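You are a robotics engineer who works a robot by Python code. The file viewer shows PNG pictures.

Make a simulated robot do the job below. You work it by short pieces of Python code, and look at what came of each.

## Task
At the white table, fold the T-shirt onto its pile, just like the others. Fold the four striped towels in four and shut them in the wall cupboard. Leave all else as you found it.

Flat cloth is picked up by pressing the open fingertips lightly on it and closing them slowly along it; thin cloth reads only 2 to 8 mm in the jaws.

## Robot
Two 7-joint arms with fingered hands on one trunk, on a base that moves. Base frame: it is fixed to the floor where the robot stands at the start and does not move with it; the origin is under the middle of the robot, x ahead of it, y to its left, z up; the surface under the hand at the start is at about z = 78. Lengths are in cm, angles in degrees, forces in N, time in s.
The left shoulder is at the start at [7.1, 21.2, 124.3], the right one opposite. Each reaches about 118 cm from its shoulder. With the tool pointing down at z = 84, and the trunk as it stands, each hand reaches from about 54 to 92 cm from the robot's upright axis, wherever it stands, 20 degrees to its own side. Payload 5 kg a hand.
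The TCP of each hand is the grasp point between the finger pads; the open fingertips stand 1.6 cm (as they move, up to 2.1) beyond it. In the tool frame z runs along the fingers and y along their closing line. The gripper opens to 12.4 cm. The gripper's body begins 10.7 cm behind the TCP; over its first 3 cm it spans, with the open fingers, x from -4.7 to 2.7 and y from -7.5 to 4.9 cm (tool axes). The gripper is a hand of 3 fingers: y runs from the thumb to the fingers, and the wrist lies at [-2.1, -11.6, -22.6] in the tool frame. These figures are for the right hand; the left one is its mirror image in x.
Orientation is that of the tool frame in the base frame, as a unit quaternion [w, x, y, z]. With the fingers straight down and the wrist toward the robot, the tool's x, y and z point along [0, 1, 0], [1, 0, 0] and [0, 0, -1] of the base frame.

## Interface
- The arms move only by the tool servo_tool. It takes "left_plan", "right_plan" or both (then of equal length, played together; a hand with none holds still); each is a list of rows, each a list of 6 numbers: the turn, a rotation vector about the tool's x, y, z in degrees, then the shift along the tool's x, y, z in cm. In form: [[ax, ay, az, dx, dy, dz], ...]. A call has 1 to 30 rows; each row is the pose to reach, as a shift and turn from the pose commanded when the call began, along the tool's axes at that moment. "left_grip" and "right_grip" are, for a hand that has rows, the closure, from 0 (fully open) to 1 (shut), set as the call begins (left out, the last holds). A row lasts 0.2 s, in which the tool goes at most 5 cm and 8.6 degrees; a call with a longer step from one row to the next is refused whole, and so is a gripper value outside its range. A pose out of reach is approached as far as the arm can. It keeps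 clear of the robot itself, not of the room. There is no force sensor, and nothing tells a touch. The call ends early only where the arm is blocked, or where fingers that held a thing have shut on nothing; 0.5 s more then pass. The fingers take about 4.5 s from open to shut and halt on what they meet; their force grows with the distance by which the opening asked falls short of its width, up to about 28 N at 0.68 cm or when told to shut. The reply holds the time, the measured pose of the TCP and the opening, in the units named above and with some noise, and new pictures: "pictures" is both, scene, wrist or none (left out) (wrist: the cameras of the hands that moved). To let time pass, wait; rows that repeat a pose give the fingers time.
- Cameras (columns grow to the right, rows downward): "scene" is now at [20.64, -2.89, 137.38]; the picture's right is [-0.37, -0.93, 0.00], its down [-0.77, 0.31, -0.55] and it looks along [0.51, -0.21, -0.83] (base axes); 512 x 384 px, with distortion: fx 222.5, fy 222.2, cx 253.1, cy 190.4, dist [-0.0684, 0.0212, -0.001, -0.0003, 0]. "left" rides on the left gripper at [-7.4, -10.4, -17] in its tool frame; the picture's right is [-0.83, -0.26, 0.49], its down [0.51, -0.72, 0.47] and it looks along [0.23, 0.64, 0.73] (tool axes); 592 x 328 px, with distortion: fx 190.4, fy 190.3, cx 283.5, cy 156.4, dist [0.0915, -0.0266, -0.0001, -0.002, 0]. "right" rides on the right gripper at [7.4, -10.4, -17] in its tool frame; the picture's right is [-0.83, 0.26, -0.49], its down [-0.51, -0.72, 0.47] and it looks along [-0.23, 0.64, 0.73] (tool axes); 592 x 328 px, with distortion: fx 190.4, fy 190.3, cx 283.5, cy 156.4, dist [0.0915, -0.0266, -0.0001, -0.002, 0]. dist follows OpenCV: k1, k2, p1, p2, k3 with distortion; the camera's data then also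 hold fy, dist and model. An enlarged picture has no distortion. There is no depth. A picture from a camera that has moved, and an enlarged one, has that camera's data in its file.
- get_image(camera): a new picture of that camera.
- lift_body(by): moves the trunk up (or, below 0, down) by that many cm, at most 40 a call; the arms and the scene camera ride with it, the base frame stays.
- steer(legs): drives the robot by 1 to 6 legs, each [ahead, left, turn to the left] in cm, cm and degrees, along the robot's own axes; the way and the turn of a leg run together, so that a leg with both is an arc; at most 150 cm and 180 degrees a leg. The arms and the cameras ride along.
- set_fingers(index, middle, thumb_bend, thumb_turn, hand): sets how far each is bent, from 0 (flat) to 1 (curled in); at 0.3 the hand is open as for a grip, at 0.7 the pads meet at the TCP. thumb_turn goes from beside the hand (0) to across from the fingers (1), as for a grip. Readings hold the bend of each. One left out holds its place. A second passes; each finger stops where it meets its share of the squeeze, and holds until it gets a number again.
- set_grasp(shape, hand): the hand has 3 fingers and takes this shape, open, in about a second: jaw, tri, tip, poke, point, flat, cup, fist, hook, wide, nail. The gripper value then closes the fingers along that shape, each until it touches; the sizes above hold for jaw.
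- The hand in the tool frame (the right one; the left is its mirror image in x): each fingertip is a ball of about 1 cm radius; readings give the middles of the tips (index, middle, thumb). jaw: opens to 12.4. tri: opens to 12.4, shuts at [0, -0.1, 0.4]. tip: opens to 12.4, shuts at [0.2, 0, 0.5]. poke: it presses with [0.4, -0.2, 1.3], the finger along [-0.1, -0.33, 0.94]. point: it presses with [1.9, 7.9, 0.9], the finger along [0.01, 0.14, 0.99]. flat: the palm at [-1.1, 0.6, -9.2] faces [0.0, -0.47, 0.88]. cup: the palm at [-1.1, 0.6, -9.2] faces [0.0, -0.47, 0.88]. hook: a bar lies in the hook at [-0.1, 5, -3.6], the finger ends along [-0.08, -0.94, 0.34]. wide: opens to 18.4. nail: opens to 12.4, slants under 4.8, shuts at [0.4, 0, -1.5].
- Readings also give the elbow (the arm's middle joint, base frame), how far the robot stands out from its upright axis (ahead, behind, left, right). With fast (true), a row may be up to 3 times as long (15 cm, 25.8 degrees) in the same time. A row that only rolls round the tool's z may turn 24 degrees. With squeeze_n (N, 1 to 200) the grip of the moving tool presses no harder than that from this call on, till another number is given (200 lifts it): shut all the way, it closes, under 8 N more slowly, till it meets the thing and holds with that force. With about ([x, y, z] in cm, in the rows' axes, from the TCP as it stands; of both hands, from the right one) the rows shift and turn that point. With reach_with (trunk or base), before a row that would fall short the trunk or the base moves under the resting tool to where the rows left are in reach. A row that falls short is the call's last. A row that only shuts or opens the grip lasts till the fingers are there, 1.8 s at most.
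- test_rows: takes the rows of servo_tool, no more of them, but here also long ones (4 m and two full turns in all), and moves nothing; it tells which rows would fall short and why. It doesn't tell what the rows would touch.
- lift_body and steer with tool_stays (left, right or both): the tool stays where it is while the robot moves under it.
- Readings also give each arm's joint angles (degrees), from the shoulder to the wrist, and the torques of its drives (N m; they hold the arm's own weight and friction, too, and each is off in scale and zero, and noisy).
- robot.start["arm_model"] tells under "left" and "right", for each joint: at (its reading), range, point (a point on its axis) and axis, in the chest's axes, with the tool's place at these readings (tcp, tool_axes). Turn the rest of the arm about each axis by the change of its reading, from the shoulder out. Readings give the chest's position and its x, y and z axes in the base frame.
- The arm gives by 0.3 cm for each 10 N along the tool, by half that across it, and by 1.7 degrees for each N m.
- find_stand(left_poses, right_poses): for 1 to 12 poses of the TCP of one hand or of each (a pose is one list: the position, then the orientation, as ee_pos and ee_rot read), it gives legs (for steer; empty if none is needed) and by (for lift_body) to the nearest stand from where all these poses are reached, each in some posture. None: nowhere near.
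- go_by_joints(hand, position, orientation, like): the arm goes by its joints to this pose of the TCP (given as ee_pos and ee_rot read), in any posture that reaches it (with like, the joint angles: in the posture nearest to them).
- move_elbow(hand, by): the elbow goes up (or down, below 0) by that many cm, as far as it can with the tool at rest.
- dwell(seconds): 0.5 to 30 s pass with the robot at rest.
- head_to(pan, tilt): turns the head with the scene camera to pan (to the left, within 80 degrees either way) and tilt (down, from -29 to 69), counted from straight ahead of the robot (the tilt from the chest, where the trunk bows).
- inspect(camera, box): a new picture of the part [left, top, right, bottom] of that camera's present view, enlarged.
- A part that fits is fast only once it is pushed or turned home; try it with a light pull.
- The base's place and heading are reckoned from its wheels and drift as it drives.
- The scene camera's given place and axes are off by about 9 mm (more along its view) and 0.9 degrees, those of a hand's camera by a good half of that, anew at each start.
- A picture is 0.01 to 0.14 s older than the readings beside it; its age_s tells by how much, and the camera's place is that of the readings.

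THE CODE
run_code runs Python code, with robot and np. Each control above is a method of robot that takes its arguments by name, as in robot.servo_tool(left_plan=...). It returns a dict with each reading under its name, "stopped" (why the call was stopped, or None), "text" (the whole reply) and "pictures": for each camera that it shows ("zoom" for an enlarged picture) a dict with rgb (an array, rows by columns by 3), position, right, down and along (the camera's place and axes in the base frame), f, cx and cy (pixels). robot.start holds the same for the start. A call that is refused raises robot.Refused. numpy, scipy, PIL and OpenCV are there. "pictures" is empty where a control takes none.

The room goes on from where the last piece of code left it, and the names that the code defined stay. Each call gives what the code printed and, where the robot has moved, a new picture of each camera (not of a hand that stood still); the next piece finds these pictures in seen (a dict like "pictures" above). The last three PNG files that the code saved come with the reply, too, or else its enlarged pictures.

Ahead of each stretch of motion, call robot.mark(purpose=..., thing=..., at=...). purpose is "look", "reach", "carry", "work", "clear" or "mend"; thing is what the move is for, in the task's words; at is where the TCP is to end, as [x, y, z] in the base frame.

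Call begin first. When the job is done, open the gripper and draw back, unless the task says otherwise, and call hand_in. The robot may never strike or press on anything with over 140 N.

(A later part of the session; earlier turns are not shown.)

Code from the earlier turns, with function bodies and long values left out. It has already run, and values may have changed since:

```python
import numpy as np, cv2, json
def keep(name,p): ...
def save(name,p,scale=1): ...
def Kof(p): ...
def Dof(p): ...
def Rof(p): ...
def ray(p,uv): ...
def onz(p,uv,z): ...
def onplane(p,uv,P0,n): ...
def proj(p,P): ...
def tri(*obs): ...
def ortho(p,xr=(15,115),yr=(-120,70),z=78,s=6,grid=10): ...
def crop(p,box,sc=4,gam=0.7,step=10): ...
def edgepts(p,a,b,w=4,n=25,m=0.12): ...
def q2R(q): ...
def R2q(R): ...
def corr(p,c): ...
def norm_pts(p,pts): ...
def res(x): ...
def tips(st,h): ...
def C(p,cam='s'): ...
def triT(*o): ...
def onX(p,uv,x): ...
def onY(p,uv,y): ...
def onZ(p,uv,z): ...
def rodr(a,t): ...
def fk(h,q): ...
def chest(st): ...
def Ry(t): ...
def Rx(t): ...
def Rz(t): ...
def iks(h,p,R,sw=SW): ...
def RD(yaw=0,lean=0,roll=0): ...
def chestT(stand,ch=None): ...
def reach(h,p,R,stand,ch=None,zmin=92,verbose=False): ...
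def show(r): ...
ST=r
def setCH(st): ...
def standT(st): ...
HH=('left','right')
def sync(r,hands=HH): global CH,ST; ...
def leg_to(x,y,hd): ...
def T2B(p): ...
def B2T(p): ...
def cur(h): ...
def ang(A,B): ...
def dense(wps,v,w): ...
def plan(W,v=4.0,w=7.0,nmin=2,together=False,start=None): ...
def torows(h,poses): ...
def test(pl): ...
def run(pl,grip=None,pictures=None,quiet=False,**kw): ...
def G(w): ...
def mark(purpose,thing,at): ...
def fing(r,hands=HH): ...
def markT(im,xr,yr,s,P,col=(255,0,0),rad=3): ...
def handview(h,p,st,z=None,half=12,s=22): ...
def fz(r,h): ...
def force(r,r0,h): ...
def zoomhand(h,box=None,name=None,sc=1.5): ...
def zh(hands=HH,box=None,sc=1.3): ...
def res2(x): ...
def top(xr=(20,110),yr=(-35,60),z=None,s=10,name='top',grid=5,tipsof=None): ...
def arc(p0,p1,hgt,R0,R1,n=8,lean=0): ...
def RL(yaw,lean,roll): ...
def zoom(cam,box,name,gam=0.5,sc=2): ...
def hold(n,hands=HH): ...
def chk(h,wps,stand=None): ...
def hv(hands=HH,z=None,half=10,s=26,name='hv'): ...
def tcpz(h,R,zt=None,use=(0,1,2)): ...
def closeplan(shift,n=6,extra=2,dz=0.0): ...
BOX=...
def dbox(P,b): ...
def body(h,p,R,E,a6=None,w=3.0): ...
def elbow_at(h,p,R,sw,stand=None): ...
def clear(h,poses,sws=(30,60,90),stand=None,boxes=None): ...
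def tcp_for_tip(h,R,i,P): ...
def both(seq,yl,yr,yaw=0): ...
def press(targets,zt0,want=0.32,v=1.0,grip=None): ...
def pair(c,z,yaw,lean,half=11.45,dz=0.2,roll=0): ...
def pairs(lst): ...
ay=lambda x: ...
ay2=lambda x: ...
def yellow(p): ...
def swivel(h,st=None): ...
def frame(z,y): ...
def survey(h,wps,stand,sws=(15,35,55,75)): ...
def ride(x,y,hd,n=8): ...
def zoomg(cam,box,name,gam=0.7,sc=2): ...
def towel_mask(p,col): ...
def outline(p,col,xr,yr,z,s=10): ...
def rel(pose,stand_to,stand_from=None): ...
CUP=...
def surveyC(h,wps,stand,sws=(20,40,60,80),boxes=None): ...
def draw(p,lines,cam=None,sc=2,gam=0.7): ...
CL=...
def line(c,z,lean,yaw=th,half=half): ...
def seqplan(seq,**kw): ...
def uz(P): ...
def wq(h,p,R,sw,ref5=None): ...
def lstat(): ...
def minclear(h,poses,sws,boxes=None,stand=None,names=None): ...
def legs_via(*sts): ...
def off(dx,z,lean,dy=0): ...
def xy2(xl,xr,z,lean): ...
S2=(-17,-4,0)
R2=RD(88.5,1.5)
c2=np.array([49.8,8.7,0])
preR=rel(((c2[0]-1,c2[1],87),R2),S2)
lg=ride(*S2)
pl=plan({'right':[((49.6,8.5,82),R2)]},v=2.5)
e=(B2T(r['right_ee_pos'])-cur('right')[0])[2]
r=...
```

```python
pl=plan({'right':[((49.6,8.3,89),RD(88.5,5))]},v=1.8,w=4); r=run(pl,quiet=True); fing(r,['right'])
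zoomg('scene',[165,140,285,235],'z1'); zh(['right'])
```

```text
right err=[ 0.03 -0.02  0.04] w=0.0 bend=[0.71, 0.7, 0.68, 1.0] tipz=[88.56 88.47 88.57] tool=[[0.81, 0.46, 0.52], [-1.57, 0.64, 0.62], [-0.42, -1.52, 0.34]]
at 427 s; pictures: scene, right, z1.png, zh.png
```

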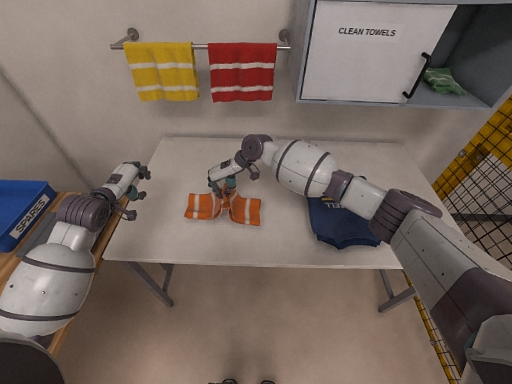

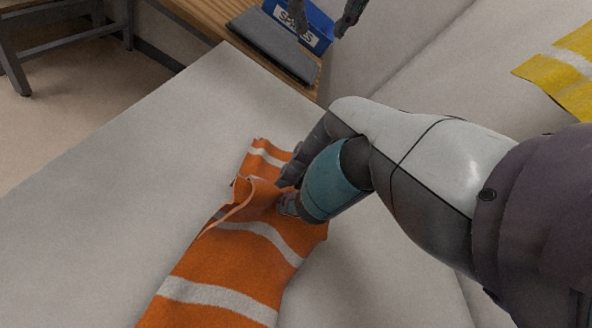

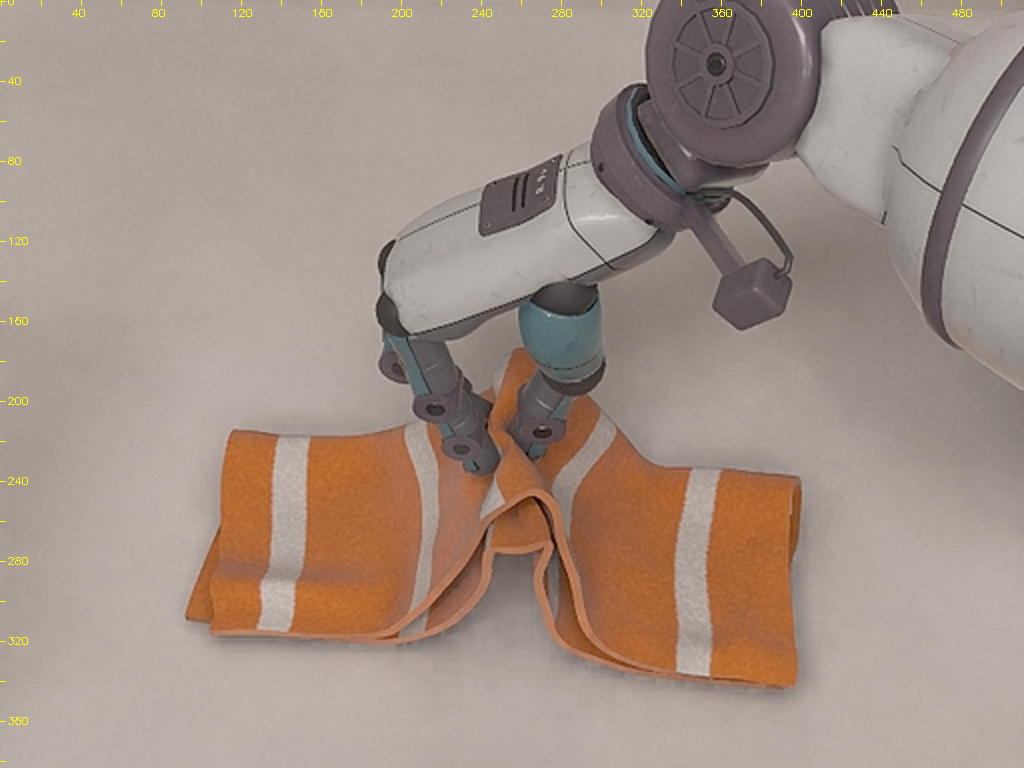

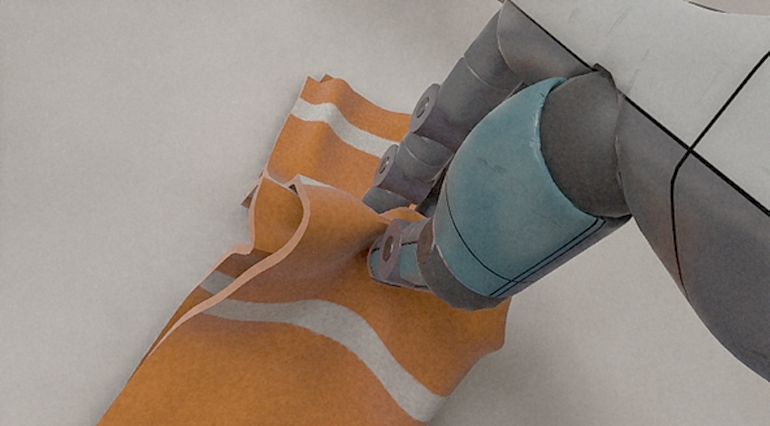

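```python
SC=(-4,-24,-18)
preR=rel(((53,-68,122),RD(5,28,4)),SC); print(preR[0])
surveyC('right',[((53,-68,122),RD(5,28,4)),((64,-68.5,128),RD(6,38,10)),((76,-68,127.5),RD(7,40,12)),((86,-67,125),RD(7,35,12)),((95,-66.5,122),RD(7,28,10))],SC,(25,55,80))
pl=plan({'right':[((49.6,8,97),RD(88,7)),((49.4,6,104),RD(80,10)),((49.5,-8,115),RD(50,18)),preR]},v=3.2,w=6.5)
print(len(pl['right']),'every row' in test(pl)['text']); clear('right',pl['right'],(20,50,80))
r=run(pl); fing(r,['right']); lg=ride(*SC,n=10); print(lg,swivel('right'))
```

```text
[ 50.77 -27.72 122.  ]
   r [ 53 -68 122]  | 25: m23 q6=-82 E[  6. -71. 101.] han12.8 doo14.4 | 55: m23 q6=-61 E[ -3. -85. 112.] fen8.8 han12.8 | 80: m23 q6=-43 E[ -7. -91. 127.] fen2.3 han12.8
   r [ 64. -68. 128.]  | 25: m38 q6=-67 E[ 12. -73. 106.] cei8.1 doo9.7 | 55: m38 q6=-47 E[  5. -85. 116.] cei8.1 fen8.6 | 80: m38 q6=-28 E[  1. -91. 129.] fen3.0 cei8.1
   r [ 76. -68. 128.]  | 25: m44 q6=-57 E[ 19. -72. 110.] cei4.7 flo8.5 | 55: m58 q6=-38 E[ 14. -82. 119.] cei4.7 flo8.5 | 80: m58 q6=-21 E[ 11. -87. 131.] cei4.7 fen6.6
   r [ 86 -67 125]  | 25: m39 q6=-53 E[ 26. -69. 117.] cei3.3 rwa5.2 | 55: m52 q6=-38 E[ 23. -77. 124.] cei3.6 rwa5.1 | 80: m58 q6=-24 E[ 21. -81. 132.] cei3.5 rwa5.1
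   r [ 95. -66. 122.]  | 25: m28 q6=-47 E[ 33. -64. 129.] bac1.9 cei2.7 | 55: m28 q6=-39 E[ 32. -67. 132.] bac1.9 cei2.8 | 80: m28 q6=-33 E[ 32. -68. 135.] bac1.9 cei2.7
18 rows; every row is in reach
right fingertips at the last pose, as now bent (base frame): [[41.2, -40.3, 121.8], [41.8, -42.6, 121.7], [39.6, -41.7, 120.9]]
18 True
right {}
t=431.1 stopped=None base=[-17.46, 1.35, -16.5] chest=[-18.83, 1.45, 137.59] bow=8.5 travel=[-55.6, 0.7]
 left: T[44.57 33.88 97.97] w=4.14 elbowT[-19.  43.  97.] q=[0.4, 31.7, 7.2, 122.0, 20.2, -44.9, 14.8] tq=[13.19, 21.81, 9.28, 18.07, -0.19, 1.6, 0.26]
 right: T[ 50.89 -27.75 121.97] w=0.0 elbowT[  1. -68. 126.] q=[60.0, 67.4, -46.0, 120.8, 54.4, -42.9, 33.3] tq=[25.98, 13.84, 18.89, 3.85, -0.03, 1.43, 0.0]
 right err=[ 0.12 -0.02 -0.03] w=0.0 bend=[0.71, 0.7, 0.68, 1.0] tipz=[121.79 121.75 120.96] tool=[[0.92, 0.27, 0.41], [-1.59, 0.72, 0.53], [-0.74, -1.46, 0.31]]
left ends at [66. -8. 98.]
right ends at [ 53. -68. 122.]
{('right', 'fence'): (2.4, np.float64(1.0))}
[16.158369319288397, -18.07904769085966, -18.2] 79.0
at 431 s; pictures: scene, right
```

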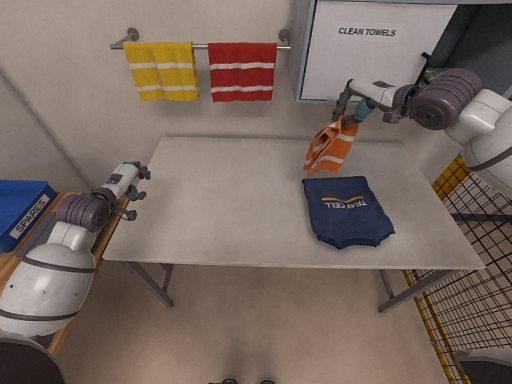

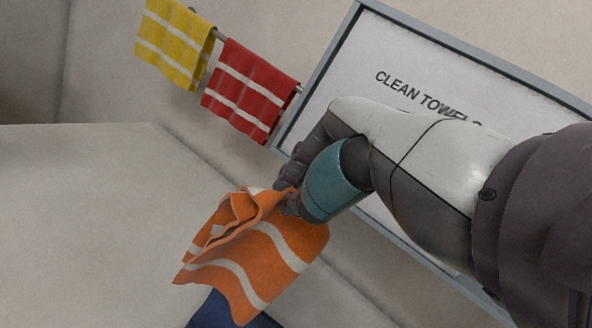

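```python
mark('carry','orange striped towel',(95,-66.5,122))
r=robot.move_elbow(hand='right',by=-15); sync(r,[]); print(swivel('right'))
lg=ride(*SC,n=10); r=robot.steer(legs=[lg]); sync(r); show(r); print(standT(ST),swivel('right')); fing(r,['right'])
pa=robot.inspect(camera='scene',box=[255,10,425,175])['pictures']['zoom']; save('a',draw(pa,CL))
pb=robot.inspect(camera='right',box=[100,60,440,328])['pictures']['zoom']; save('b',draw(pb,CL,'right'))
```

```text
53.0
left ends at [66. -8. 98.]
right ends at [ 53. -68. 122.]
{}
t=435.7 stopped=None base=[-11.59, -22.07, -35.3] chest=[-12.09, -21.6, 137.58] bow=8.6 travel=[-55.6, 0.7]
 left: T[66.38 -8.03 97.94] w=4.14 elbowT[ 9. 20. 97.] q=[0.5, 31.7, 7.3, 122.0, 20.2, -45.0, 14.8] tq=[13.3, 22.24, 9.53, 18.12, -0.36, 1.47, 0.37]
 right: T[ 52.94 -68.5  121.89] w=0.0 elbowT[ -3. -84. 111.] q=[39.7, 48.2, -14.0, 120.9, 53.5, -62.3, 16.2] tq=[25.45, 17.65, 15.35, 7.51, 0.18, 1.5, 0.03]
(np.float64(-4.759116042174057), np.float64(-24.46965088629426), np.float64(-18.599999999999998)) 53.0
 right err=[0. 0. 0.] w=0.0 bend=[0.71, 0.7, 0.68, 1.0] tipz=[121.61 121.68 120.97] tool=[[0.95, 0.1, 0.44], [-1.58, 0.95, 0.63], [-0.83, -1.37, 0.25]]
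at 436 s; pictures: scene, right, left, a.png, b.png
```

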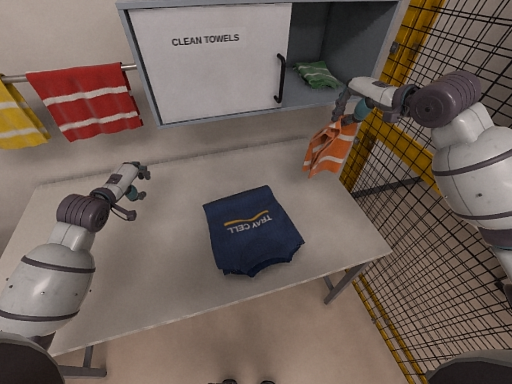

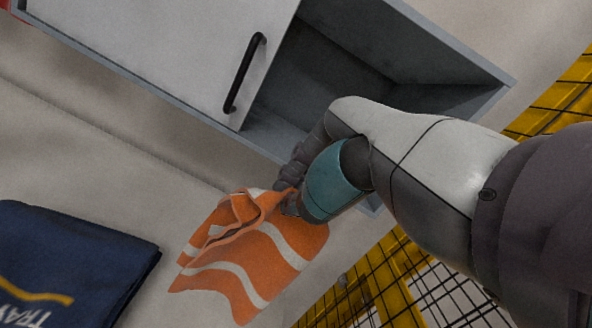

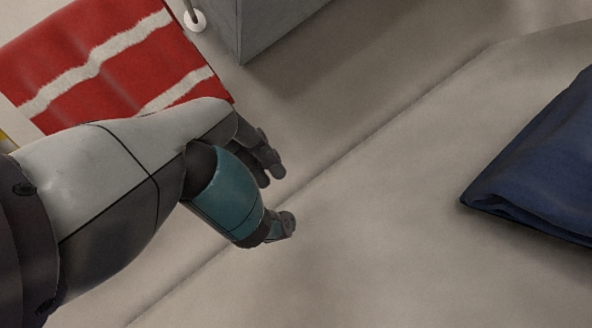

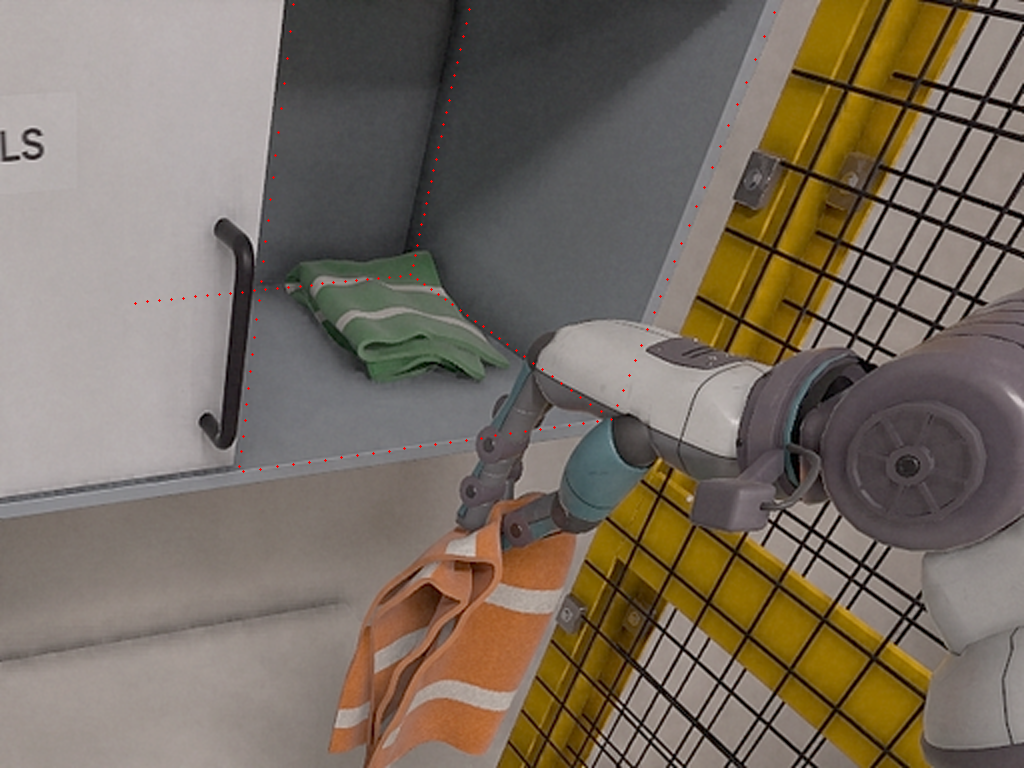

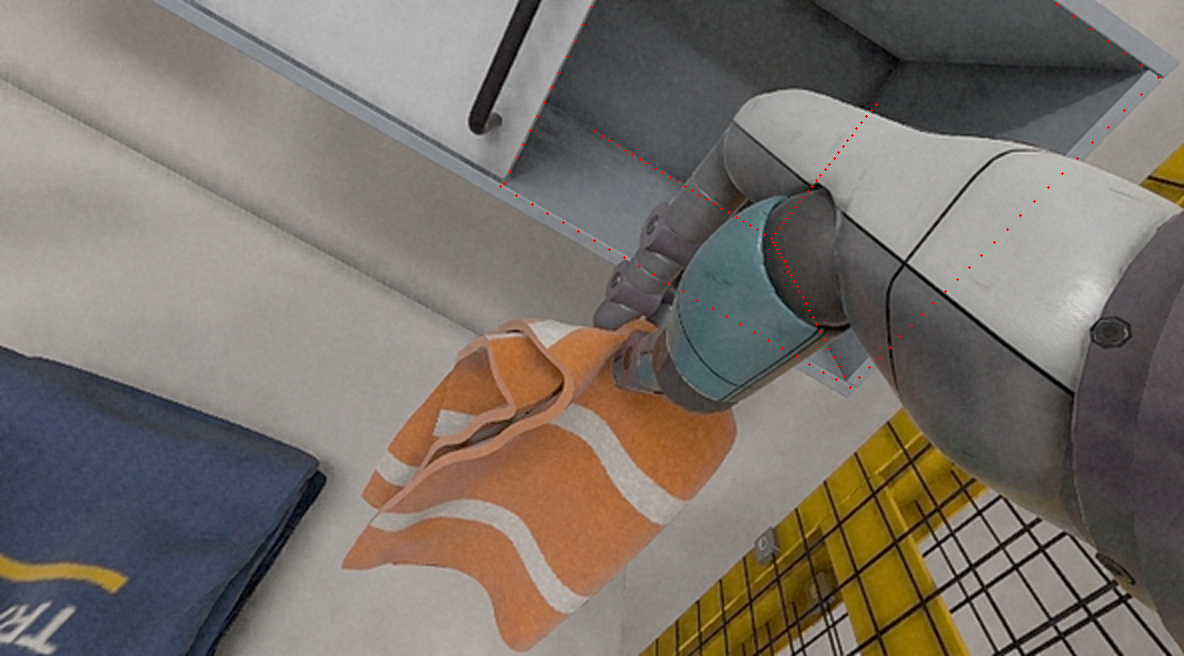

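```python
CUP['door']=((67.8,-57.4,117),(71.5,-17.5,147)); CUP['rwall']=((67.8,-90.6,117),(105,-88.3,147)); CUP['handle']=((63.7,-56,121),(68,-53.8,135)); CUP['back']=((101.1,-90,117),(105,-17,147))
wp=[((58,-67.5,126.5),RD(4,35,6)),((65,-66.8,128),RD(4,39,7)),((74,-66.3,127.5),RD(4,40,7)),((85,-65.8,125),RD(4,35,7)),((94.6,-65.5,122),RD(4,29,6))]
pl=plan({'right':wp},v=2.7,w=6); ok='every row' in test(pl)['text']; print(len(pl['right']),ok)
clear('right',pl['right'],(35,55,80),boxes=CUP); mc=minclear('right',pl['right'],(35,55,80),CUP); print(mc)
if ok and mc>1.8:
    r=run(pl); print(swivel('right')); fing(r,['right'])
    pa=robot.inspect(camera='scene',box=[260,30,400,135])['pictures']['zoom']; save('a',draw(pa,[]))
    pb=robot.inspect(camera='right',box=[130,100,480,328])['pictures']['zoom']; save('b',draw(pb,[],'right',gam=0.5))
```

```text
18 rows; every row is in reach
right fingertips at the last pose, as now bent (base frame): [[72.2, -89.0, 121.9], [72.5, -91.6, 121.9], [70.6, -90.4, 121.1]]
18 True
right {('floor', 35): (4.2, 17, 6), ('ceil', 35): (3.4, 14, 7), ('door', 35): (2.0, 14, 0), ('handle', 35): (3.6, 13, 0), ('back', 35): (2.9, 17, 5), ('floor', 55): (4.2, 17, 6), ('ceil', 55): (3.7, 17, 7), ('door', 55): (2.0, 14, 0), ('handle', 55): (3.6, 13, 0), ('back', 55): (2.9, 17, 5), ('floor', 80): (4.2, 17, 6), ('ceil', 80): (3.7, 17, 7), ('door', 80): (2.0, 14, 0), ('handle', 80): (3.6, 13, 0), ('back', 80): (2.9, 17, 5), ('fence', 80): (2.0, 1, 16)}
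1.9635385382863175
t=441.7 stopped=None base=[-11.59, -22.08, -35.3] chest=[-12.2, -21.47, 137.56] bow=8.5 travel=[-55.6, 0.7]
 left: T[66.27 -7.95 97.93] w=4.14 elbowT[ 9. 20. 97.] q=[0.4, 31.6, 7.2, 122.0, 20.2, -45.0, 14.8] tq=[13.75, 22.21, 10.44, 18.03, -0.18, 1.62, 0.32]
 right: T[ 94.49 -65.38 122.18] w=0.0 elbowT[ 32. -65. 126.] q=[80.5, 9.9, -31.3, 42.2, 54.0, -43.9, -14.6] tq=[46.88, 0.72, 7.3, 13.15, 0.47, 0.9, -0.05]
32.0
 right err=[-0.11  0.12  0.18] w=0.0 bend=[0.71, 0.7, 0.68, 1.0] tipz=[122.03 121.94 121.17] tool=[[0.97, 0.25, 0.42], [-1.58, 0.95, 0.63], [-0.71, -1.4, 0.31]]
at 442 s; pictures: scene, right, a.png, b.png
```

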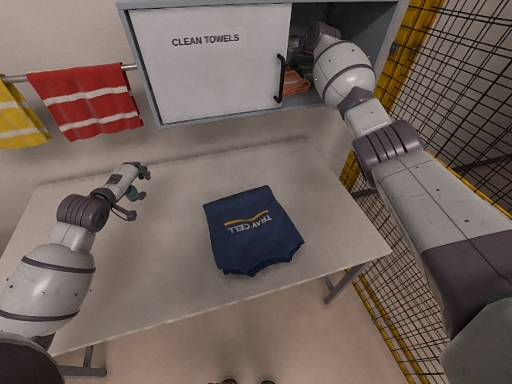

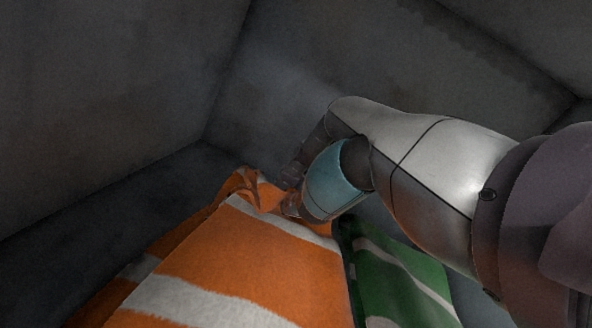

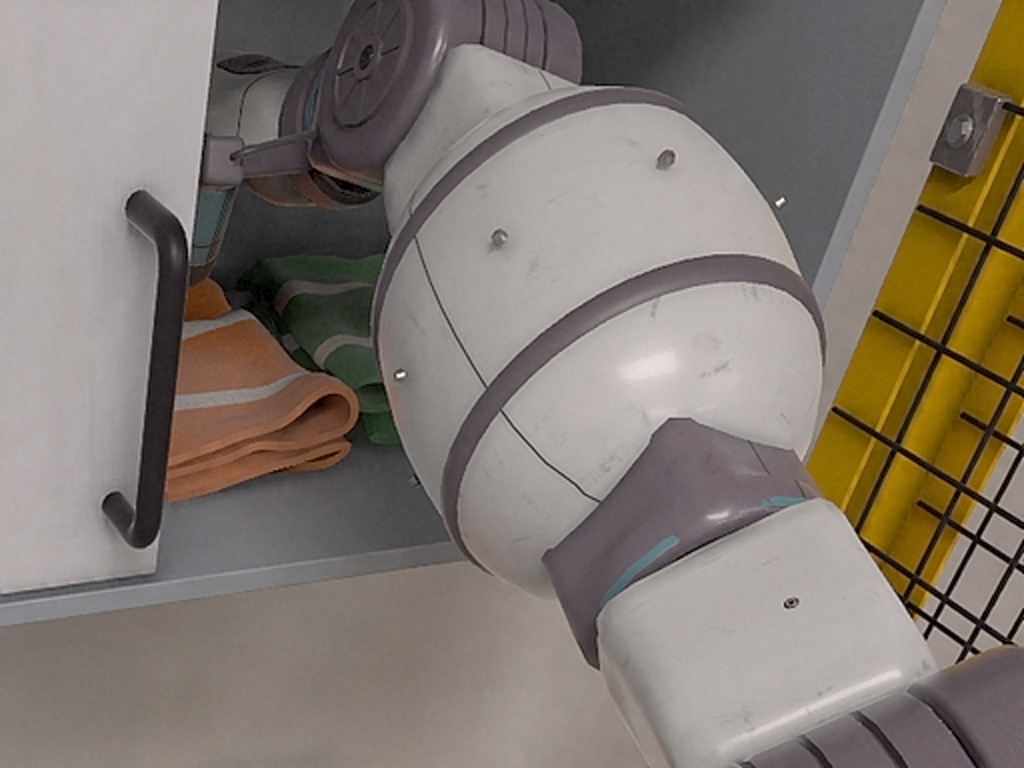

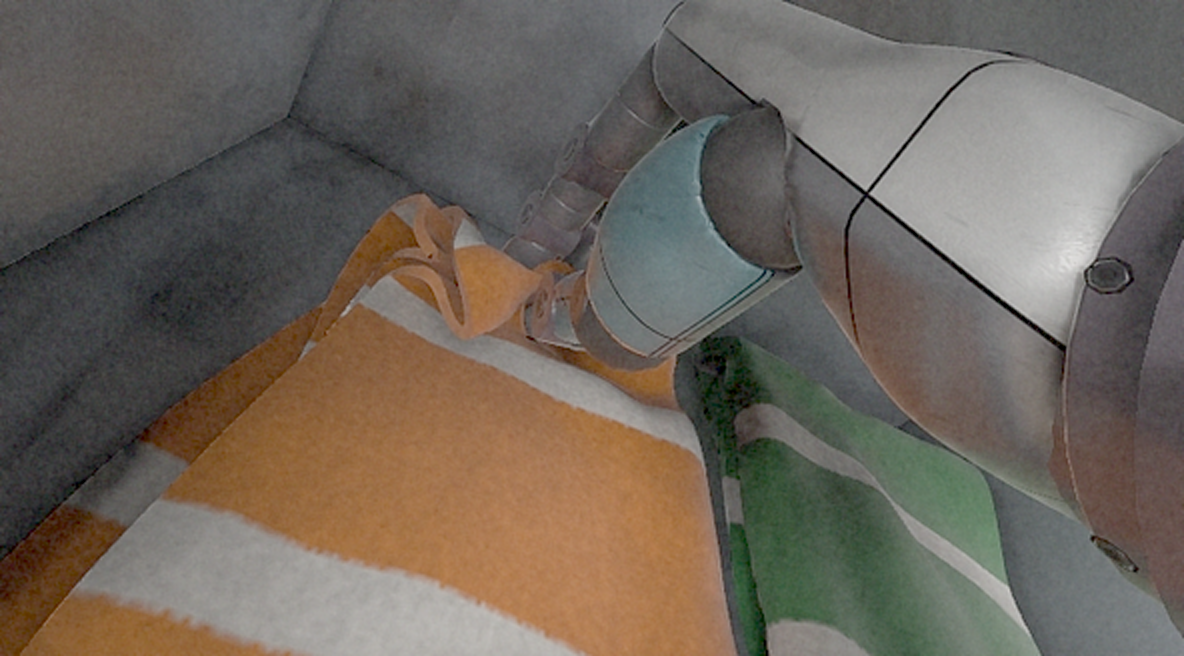

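```python
B_=C(pb,'right'); print('left back corner',onZ(B_,(290/2,117/2),118.1),onZ(B_,(0,268/2),118.1))
mark('clear','orange striped towel',(58,-68,126))
wp=[((95.2,-65.5,122.8),RD(4,36,6)),((96.6,-65.5,124),RD(4,45,6))]
pl=plan({'right':wp},v=0.6,w=2.6)
r=run(pl,grip={'right':G(4)}); fing(r,['right'])
pb=robot.inspect(camera='right',box=[130,100,480,328])['pictures']['zoom']; save('b',draw(pb,[],'right',gam=0.5))
```

```text
left back corner [103.46 -51.3  118.1 ] [ 87.86 -51.01 118.1 ]
t=443.7 stopped=None base=[-11.59, -22.08, -35.3] chest=[-12.11, -21.48, 137.56] bow=8.6 travel=[-55.6, 0.7]
 left: T[66.36 -7.95 98.  ] w=4.14 elbowT[ 9. 20. 97.] q=[0.5, 31.7, 7.3, 122.1, 20.2, -45.0, 14.8] tq=[12.95, 22.17, 10.07, 16.92, -0.12, 1.63, 0.16]
 right: T[ 96.5  -65.49 124.04] w=4.08 elbowT[ 30. -65. 122.] q=[75.6, 9.7, -26.9, 45.4, 61.8, -29.3, -26.6] tq=[48.94, 0.03, 8.18, 15.38, 0.86, 1.24, -0.03]
 right err=[-0.1   0.01  0.04] w=4.08 bend=[0.57, 0.57, 0.57, 1.0] tipz=[125.84 125.69 121.51] tool=[[0.73, 2.98, 0.49], [-1.64, 3.0, 0.49], [-0.07, -3.18, 0.41]]
at 444 s; pictures: scene, right, b.png
```

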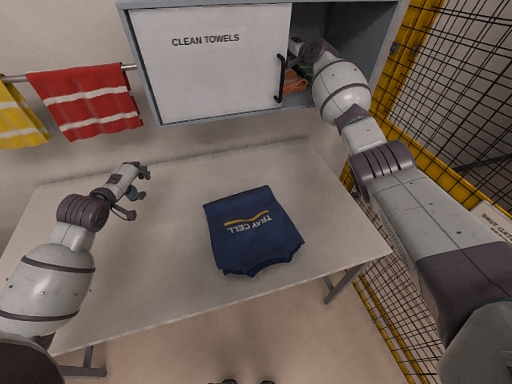

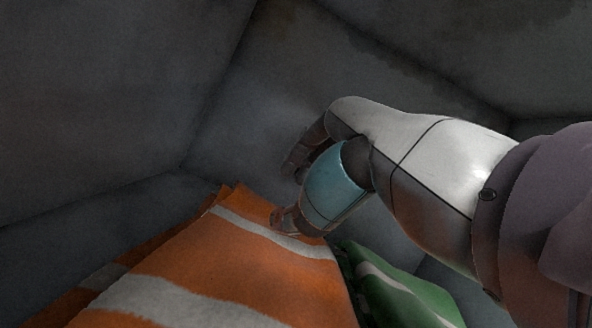

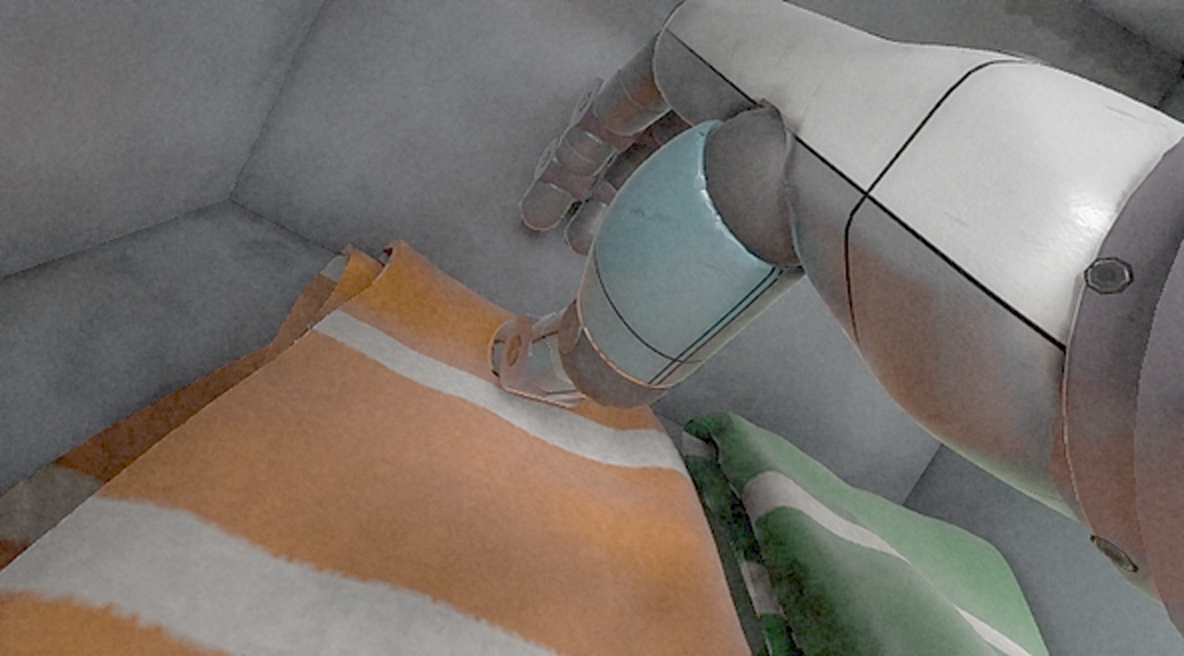

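```python
wp=[((95.3,-66,127.5),RD(4,44,6)),((85,-67.5,129),RD(4,44,6)),((66,-68.5,129),RD(4,44,4)),((54,-64,129),RD(0,42))]
pl=plan({'right':wp},v=4.2,w=6); ok='every row' in test(pl)['text']
clear('right',pl['right'],(35,55,80),boxes=CUP)
r=run(pl); print(swivel('right'))
zoomg('scene',[270,45,350,110],'z1'); zoomg('scene',[0,50,160,170],'z2',gam=0.8); zoomg('left',[0,0,280,160],'z3')
```

```text
12 rows; every row is in reach
right fingertips at the last pose, as now bent (base frame): [[36.0, -76.6, 130.7], [35.3, -78.9, 130.7], [31.4, -76.1, 126.8]]
right {('ceil', 35): (2.9, 2, 7), ('door', 35): (3.1, 1, 0), ('handle', 35): (4.8, 2, 0), ('back', 35): (3.3, 0, 5), ('ceil', 55): (3.3, 2, 7), ('door', 55): (3.1, 1, 0), ('handle', 55): (4.8, 2, 0), ('back', 55): (3.3, 0, 5), ('ceil', 80): (3.4, 1, 7), ('door', 80): (3.1, 1, 0), ('handle', 80): (4.8, 2, 0), ('back', 80): (3.3, 0, 5), ('fence', 80): (2.0, 11, 16)}
t=446.8 stopped=None base=[-11.58, -22.08, -35.3] chest=[-12.05, -21.54, 137.57] bow=8.7 travel=[-55.6, 0.7]
 left: T[66.38 -7.96 97.96] w=4.14 elbowT[ 9. 20. 97.] q=[0.5, 31.7, 7.3, 122.1, 20.2, -45.0, 14.8] tq=[13.49, 21.37, 9.97, 18.13, -0.36, 1.53, 0.18]
 right: T[ 53.94 -63.88 129.04] w=4.02 elbowT[  2. -80. 107.] q=[39.8, 38.6, -12.2, 129.8, 32.2, -64.6, 23.8] tq=[25.07, 13.09, 11.12, 7.55, -0.28, 1.26, 0.01]
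42.0
at 447 s; pictures: scene, right, z1.png, z2.png, z3.png
```

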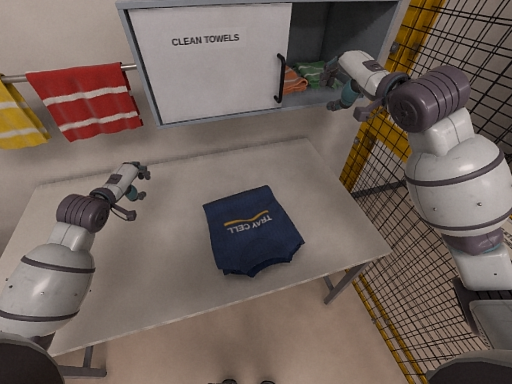

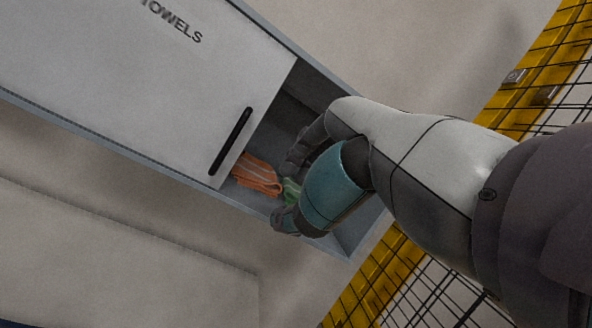

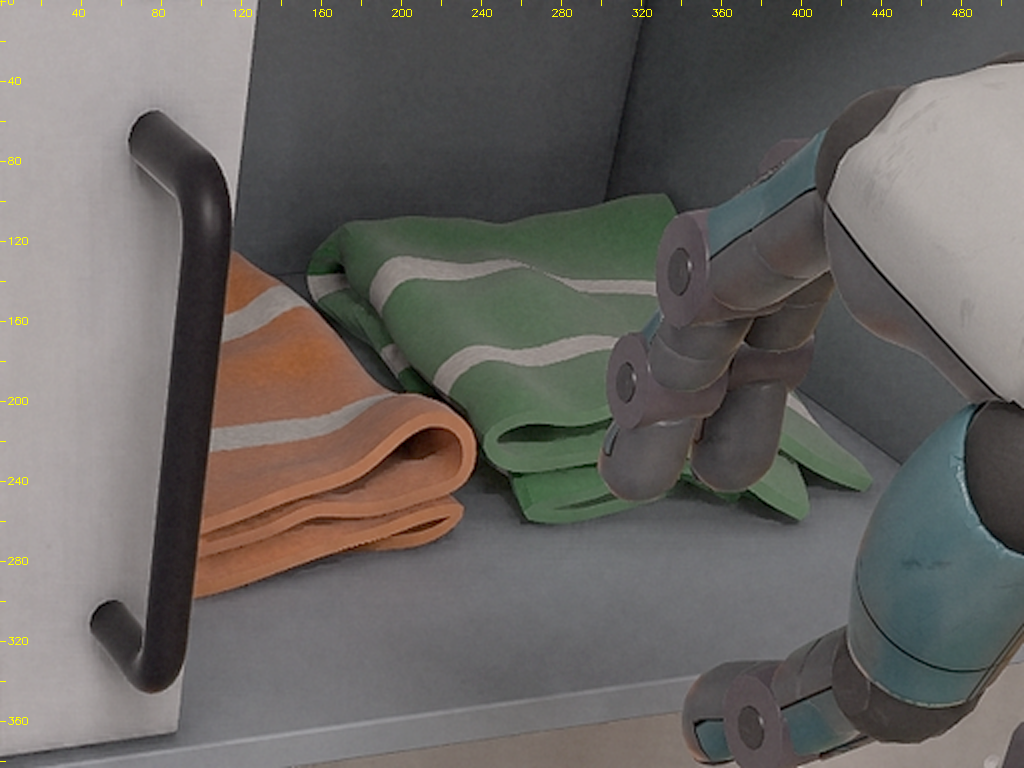

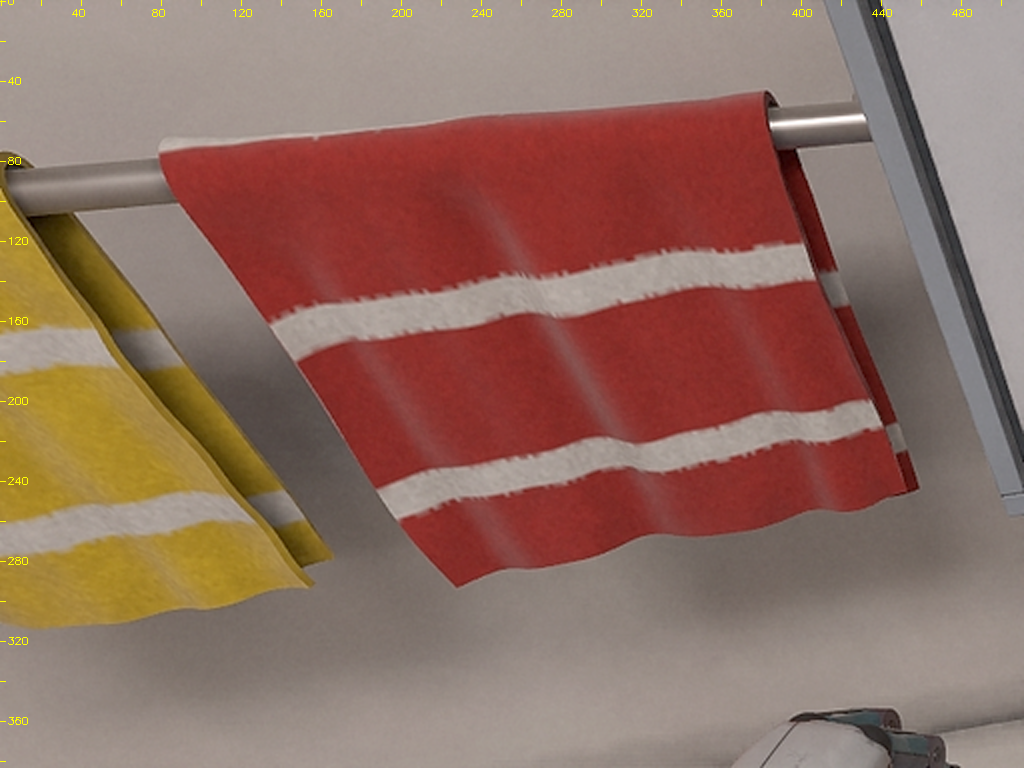

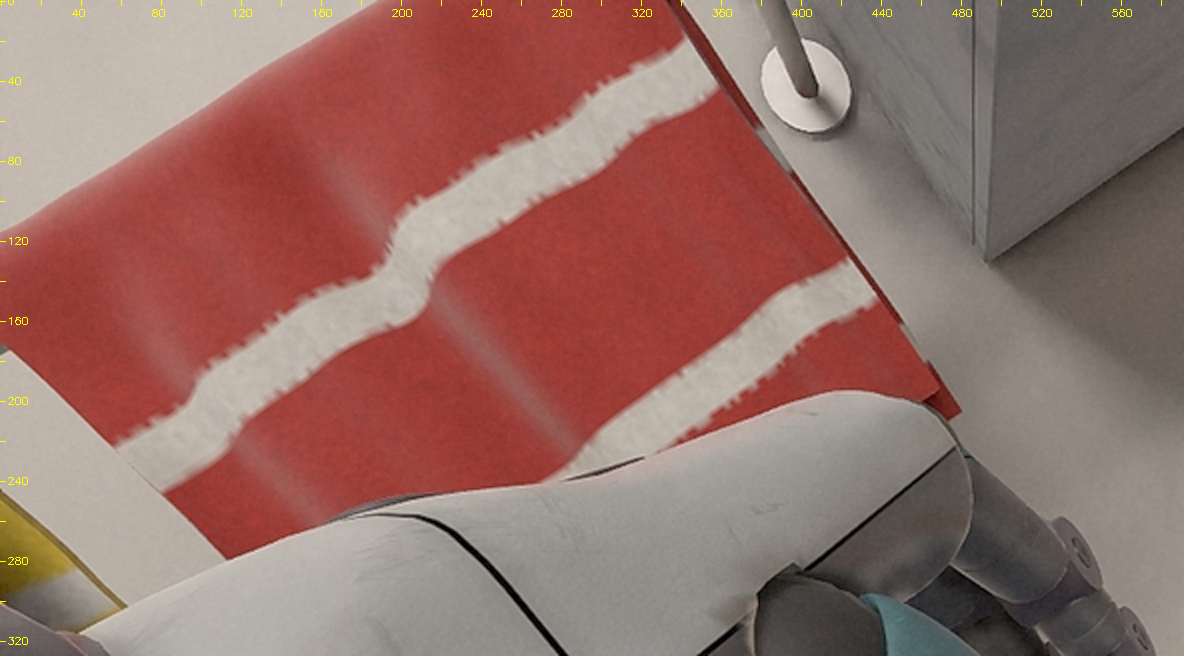

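```python
def dirv(a): return np.array([np.cos(np.radians(a)),np.sin(np.radians(a)),0.])
def duo(c,z,yaw,lean,half,toe=0,leanR=None):
    c=np.array([c[0],c[1],z]); t=dirv(yaw+90)
    return {'left':(c+t*half,RD(yaw-toe,lean)),'right':(c-t*half,RD(yaw+toe,lean if leanR is None else leanR))}
BOX['cupboard']=((67.5,-90.5,116.5),(105,-17.0,148))
def margins(seq,stand,sws=(25,50,75)):
    out=[]
    for s in seq:
        row=[]
        for h in s:
            e=elbow_at(h,*s[h],sws,stand)
            row.append(h[0]+(':OUT' if e is None else ':'+'/'.join(f'{m:.0f}' for m in e[1])+f' q6={e[2][1][5]:.0f}'))
        out.append('  '.join(row))
    print('\n'.join('   '+o for o in out))
for stand,psi,ctr in [((-9,7,-2),42,(60,14)),((-9,7,-2),45,(62,10))]:
    print(stand,psi,ctr); ctr=np.array([*ctr,0.]); d=dirv(psi); e_=dirv(psi-90)
    seq=[duo((85.6,1.5),130.2,0,20,10.5),duo((84,1.5),136,0,20,10.5),duo((58,3),122,10,15,10.5),duo(ctr-d*17,100,psi,10,10.5,15),duo(ctr+d*9,81.5,psi,22,10.5,15),
         duo(ctr+e_*12+d*1,80,psi-90,0,7.5,20),duo(ctr+d*1,91,psi-90,15,7.5,20),duo(ctr-e_*11+d*1,82,psi-90,26,7.5,20),{'right':(ctr-e_*7+d*9+[0,0,80],RD(psi,0))}]
    margins(seq,stand)
    survey('right',[seq[0]['right'],seq[1]['right']],stand,(25,50,75))
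```

```text
(-9, 7, -2) 42 (60, 14)
   l:31/38/47 q6=-77  r:35/42/52 q6=-73
   l:28/34/43 q6=-81  r:31/38/48 q6=-77
   l:-1/3/14 q6=-112  r:15/23/23 q6=-88
   l:-8/-9/-1 q6=-124  r:29/34/34 q6=-68
   l:41/36/32 q6=-79  r:31/39/43 q6=-33
   l:31/39/44 q6=-59  r:29/30/36 q6=-85
   l:36/52/63 q6=-63  r:12/9/13 q6=-106
   l:34/51/50 q6=-64  r:8/3/5 q6=-112
   r:26/33/34 q6=-50
   r [ 86.  -9. 130.]  | 25: m35 E[ 35. -24. 119.] cup-2 | 50: m42 E[ 34. -33. 126.] cup-1 | 75: m52 E[ 33. -38. 137.] cup-1
   r [ 84.  -9. 136.]  | 25: m31 E[ 36. -24. 123.] cup2 | 50: m38 E[ 35. -33. 130.] cup2 | 75: m48 E[ 33. -38. 140.] cup2
(-9, 7, -2) 45 (62, 10)
   l:31/38/47 q6=-77  r:35/42/52 q6=-73
   l:28/34/43 q6=-81  r:31/38/48 q6=-77
   l:-1/3/14 q6=-112  r:15/23/23 q6=-88
   l:-11/-11/-2 q6=-126  r:26/41/41 q6=-70
   l:38/30/26 q6=-85  r:30/38/39 q6=-39
   l:29/35/39 q6=-55  r:34/35/41 q6=-80
   l:40/54/63 q6=-58  r:18/15/18 q6=-100
   l:39/54/52 q6=-57  r:15/8/8 q6=-107
   r:28/35/37 q6=-50
   r [ 86.  -9. 130.]  | 25: m35 E[ 35. -24. 119.] cup-2 | 50: m42 E[ 34. -33. 126.] cup-1 | 75: m52 E[ 33. -38. 137.] cup-1
   r [ 84.  -9. 136.]  | 25: m31 E[ 36. -24. 123.] cup2 | 50: m38 E[ 35. -33. 130.] cup2 | 75: m48 E[ 33. -38. 140.] cup2
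at 447 s; pictures: none, as the robot has not moved
```

```python
def score(seq,stand,sw=(35,60)):
    m=99;c=99
    for s in seq:
        for h in s:
            e=elbow_at(h,*s[h],sw,stand)
            if e is None: return -99,-99
            m=min(m,e[1].min(),-e[2][:,5].max()+10)
            for E in e[0]:
                P,rad=body(h,*s[h],E)
                for n_ in ('cupboard','railtowels','fence','pile'): c=min(c,(dbox(P,BOX[n_])-rad).min())
    return round(float(m)),round(float(c),1)
def foldseq(ctr,psi,sg):
    ctr=np.array([*ctr,0.]); d=dirv(psi); e_=dirv(psi+90*sg); y=psi+90*sg
    return [duo(ctr+e_*12+d,80,y,0,7.5,20),duo(ctr+d,91,y,15,7.5,20),duo(ctr-e_*11+d,82,y,26,7.5,20)]
for psi,sg,ctr in [(0,1,(62,20)),(-15,1,(62,20)),(-25,1,(62,20)),(25,-1,(60,8)),(40,-1,(60,10))]:
    out=[]
    for x in (-14,-8,-2,3):
        for y in (range(-45,5,7) if sg>0 else range(5,30,6)):
            for hd in range(0,71,10):
                st=(x,y,hd*sg); m,c=score(foldseq(ctr,psi,sg),st); out.append((min(m,c*8),m,c,st))
    print(psi,sg,ctr,sorted(out,reverse=True)[:4])
```

```text
0 1 (62, 20) [(-14.4, -6, -1.8, (-8, 4, 20)), (-14.4, -12, -1.8, (-14, 4, 40)), (-16.0, 1, -2.0, (-8, -3, 30)), (-16.0, -2, -2.0, (-8, 4, 30))]
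-15 1 (62, 20) [(13.6, 15, 1.7, (-8, -10, 40)), (11, 11, 1.4, (-8, -3, 40)), (10, 10, 2.3, (-14, 4, 30)), (9.6, 17, 1.2, (-8, -17, 50))]
-25 1 (62, 20) [(16, 16, 3.4, (-14, 4, 30)), (16, 16, 3.1, (-14, -3, 40)), (15.2, 18, 1.9, (-8, -10, 30)), (14, 14, 2.0, (-8, -3, 30))]
25 -1 (60, 8) [(16, 16, 5.4, (-14, 29, -40)), (16, 16, 5.2, (-14, 29, -30)), (14, 14, 5.3, (-14, 23, -30)), (14, 14, 4.9, (-8, 29, -40))]
40 -1 (60, 10) [(27, 27, 6.3, (-14, 29, -30)), (24, 24, 6.7, (-14, 29, -20)), (24, 24, 6.3, (-14, 23, -30)), (24, 24, 5.6, (-8, 29, -40))]
at 447 s; pictures: none, as the robot has not moved
```

```python
psi=40; ctr=np.array([60,5,0.]); d=dirv(psi)
lay=[duo(ctr-d*18,101,psi,10,10.3,8),duo(ctr-d*4,93,psi,15,10.3,8),duo(ctr+d*9,81.5,psi,22,10.3,8)]
out=[]
for x in (-22,-17,-12,-7):
    for y in (-30,-24,-18,-12,-6):
        for hd in (10,20,30,40):
            m,c=score(lay,(x,y,hd)); out.append((min(m,c*8),m,c,(x,y,hd)))
print(sorted(out,reverse=True)[:12])
print([o for o in out if o[3][1]>=-12 and o[0]>8])
for st in [(-14,20,-28),(-12,18,-25),(-10,20,-32)]:
    print(st,score(foldseq(ctr[:2],psi,-1),st),score([{'right':(ctr-dirv(psi-90)*7+d*9+[0,0,80],RD(psi,0))}],st))
def railpose(yc,z,x=85.6,lean=20,half=10.4): return {'left':(np.array([x,yc+half,z]),RD(-4,lean,-9)),'right':(np.array([x,yc-half,z]),RD(-4,lean,-9))}
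for st in [(-10,4,0),(-8,6,0),(-10,0,5),(-12,6,-3)]:
    s=[railpose(2,130),railpose(2,136,84),railpose(2,136,75)]
    print(st,score([{h:x[h]} for x in s for h in ['right']],st),[round(minclear('right',[x['right'] for x in s],(sw,),stand=st,names=['cupboard']),1) for sw in (20,50,80,100)]); margins(s[:2],st)
```

```text
[(24, 24, 4.7, (-17, -30, 40)), (23, 23, 7.3, (-22, -30, 30)), (20, 20, 6.2, (-17, -30, 30)), (20, 20, 4.2, (-17, -24, 40)), (19, 19, 7.0, (-22, -24, 30)), (18, 18, 4.7, (-12, -30, 30)), (18, 18, 2.8, (-12, -30, 40)), (17, 17, 7.1, (-17, -30, 20)), (16, 16, 7.5, (-22, -24, 20)), (16, 16, 6.4, (-22, -18, 30)), (16, 16, 6.3, (-22, -30, 40)), (16, 16, 5.6, (-22, -24, 40))]
[(9, 9, 7.6, (-22, -12, 20)), (12, 12, 6.2, (-22, -12, 30)), (12, 12, 5.2, (-22, -12, 40)), (9, 9, 6.3, (-22, -6, 30)), (9, 9, 5.6, (-22, -6, 40)), (12, 12, 4.0, (-17, -12, 40)), (9, 9, 4.2, (-17, -6, 40))]
(-14, 20, -28) (24, 6.4) (17, 21.3)
(-12, 18, -25) (20, 6.3) (21, 19.4)
(-10, 20, -32) (22, 5.9) (18, 20.6)
(-10, 4, 0) (16, 0.4) [np.float64(3.8), np.float64(3.2), np.float64(3.0), np.float64(3.4)]
   l:34/46/53 q6=-66  r:31/34/41 q6=-81
   l:34/44/54 q6=-71  r:26/30/38 q6=-85
(-8, 6, 0) (14, 0.4) [np.float64(3.7), np.float64(2.9), np.float64(2.8), np.float64(3.2)]
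   l:34/46/53 q6=-69  r:29/32/40 q6=-83
   l:33/42/54 q6=-73  r:24/28/36 q6=-87
(-10, 0, 5) (13, 0.4) [np.float64(3.8), np.float64(2.3), np.float64(2.2), np.float64(2.5)]
   l:32/43/50 q6=-63  r:28/31/37 q6=-84
   l:32/43/50 q6=-68  r:23/26/34 q6=-89
(-12, 6, -3) (20, 0.4) [np.float64(3.8), np.float64(4.2), np.float64(4.1), np.float64(4.3)]
   l:35/46/54 q6=-66  r:29/39/45 q6=-76
   l:35/44/54 q6=-71  r:29/34/42 q6=-81
at 447 s; pictures: none, as the robot has not moved
```

```python
SR=(-12,6,-3)
mark('reach','red striped towel',(85.6,-8.4,130))
preL=rel(((54,22,128),RD(-4,32,-5)),SR); preR=rel(((54,-14,131),RD(-4,34,-5)),SR); print(preL[0],preR[0])
pl=plan({'left':[((59,-14,107),RD(-19,32)),preL],'right':[preR]},v=4,w=6)
print('every row' in test(pl)['text']); clear('left',pl['left'],(20,50,80)); clear('right',pl['right'],(20,50,80))
print(minclear('right',pl['right'],(30,60),CUP))
```

```text
[ 63.12 -26.81 128.  ] [ 53.44 -61.49 131.  ]
11 rows; every row is in reach
left fingertips at the last pose, as now bent (base frame): [[54.4, -46.1, 129.2], [56.0, -44.2, 129.1], [50.7, -42.3, 126.1]]
right fingertips at the last pose, as now bent (base frame): [[36.2, -75.1, 132.3], [34.7, -77.0, 132.4], [31.5, -72.8, 129.0]]
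True
left {('cupboard', 20): (0.9, 10, 5), ('cupboard', 50): (0.9, 10, 5), ('cupboard', 80): (0.9, 10, 5)}
right {('fence', 80): (2.0, 0, 16)}
6.565177801936471
at 447 s; pictures: scene
```

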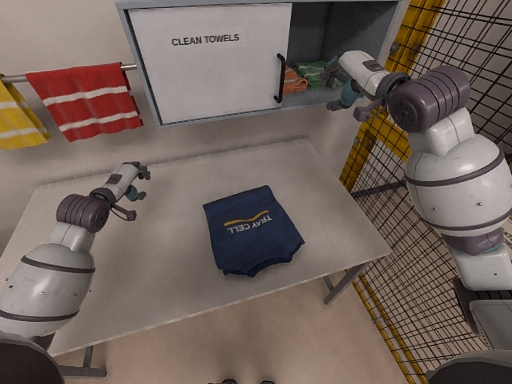

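```python
lg=ride(*SR,n=12); r=robot.steer(legs=[lg]); sync(r); show(r); print(standT(ST),swivel('left'),swivel('right'))
pl=plan({'left':[((56,32,114),RD(0,34)),((64,18,131),RD(-4,30,-7)),((74,13.5,135),RD(-4,24,-9))],'right':[((60,-10,132),RD(4,34,-5)),((74,-8,135),RD(-4,24,-9))]},v=4,w=6)
ok='every row' in test(pl)['text']; clear('left',pl['left'],(20,50,80)); clear('right',pl['right'],(20,50,80))
mc=min(minclear(h,pl[h],(20,50,80),names=['cupboard','railtowels']) for h in HH); print(ok,mc)
if ok and mc>2.5: r=run(pl,grip={'left':G(5),'right':G(5)}); print(swivel('left'),swivel('right'))
```

```text
left ends at [52. 41. 98.]
right ends at [ 55. -16. 129.]
{}
t=450.0 stopped=None base=[-9.85, 8.71, -19.7] chest=[-10.92, 9.21, 137.56] bow=8.7 travel=[-55.6, 0.8]
 left: T[51.68 40.4  97.95] w=4.14 elbowT[-11.  52.  97.] q=[0.5, 31.7, 7.3, 122.1, 20.2, -45.0, 14.8] tq=[13.32, 21.58, 9.62, 18.1, -0.38, 1.56, 0.27]
 right: T[ 54.74 -16.8  129.01] w=4.02 elbowT[  9. -46. 107.] q=[40.0, 38.6, -12.3, 129.7, 32.2, -64.6, 23.7] tq=[24.89, 13.03, 12.32, 7.51, -0.28, 1.43, -0.04]
(np.float64(-11.937461702117343), np.float64(5.512132809583031), np.float64(-3.0)) 50.0 42.0
15 rows; every row is in reach
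left fingertips at the last pose, as now bent (base frame): [[77.1, -10.1, 135.9], [78.1, -7.9, 135.6], [72.2, -7.3, 133.5]]
right fingertips at the last pose, as now bent (base frame): [[71.6, -29.2, 135.7], [70.6, -31.4, 136.0], [66.0, -28.0, 133.4]]
left {}
right {}
True 6.217546376245981
t=453.5 stopped=None base=[-9.86, 8.75, -19.7] chest=[-10.92, 9.3, 137.53] bow=8.8 travel=[-55.6, 0.8]
 left: T[ 73.93  13.59 135.03] w=4.95 elbowT[ 32.  33. 115.] q=[66.3, 11.6, -15.3, 96.5, 18.1, -87.7, 20.9] tq=[40.85, 4.18, 7.02, 13.72, -0.43, 1.57, 0.33]
 right: T[ 73.95  -7.87 135.05] w=4.86 elbowT[ 31. -28. 121.] q=[74.4, 14.3, -34.0, 92.7, 7.5, -92.8, 28.3] tq=[41.66, -0.07, 11.77, 8.43, -0.83, 0.97, 0.0]
19.0 34.0
at 453 s; pictures: scene, right, left
```

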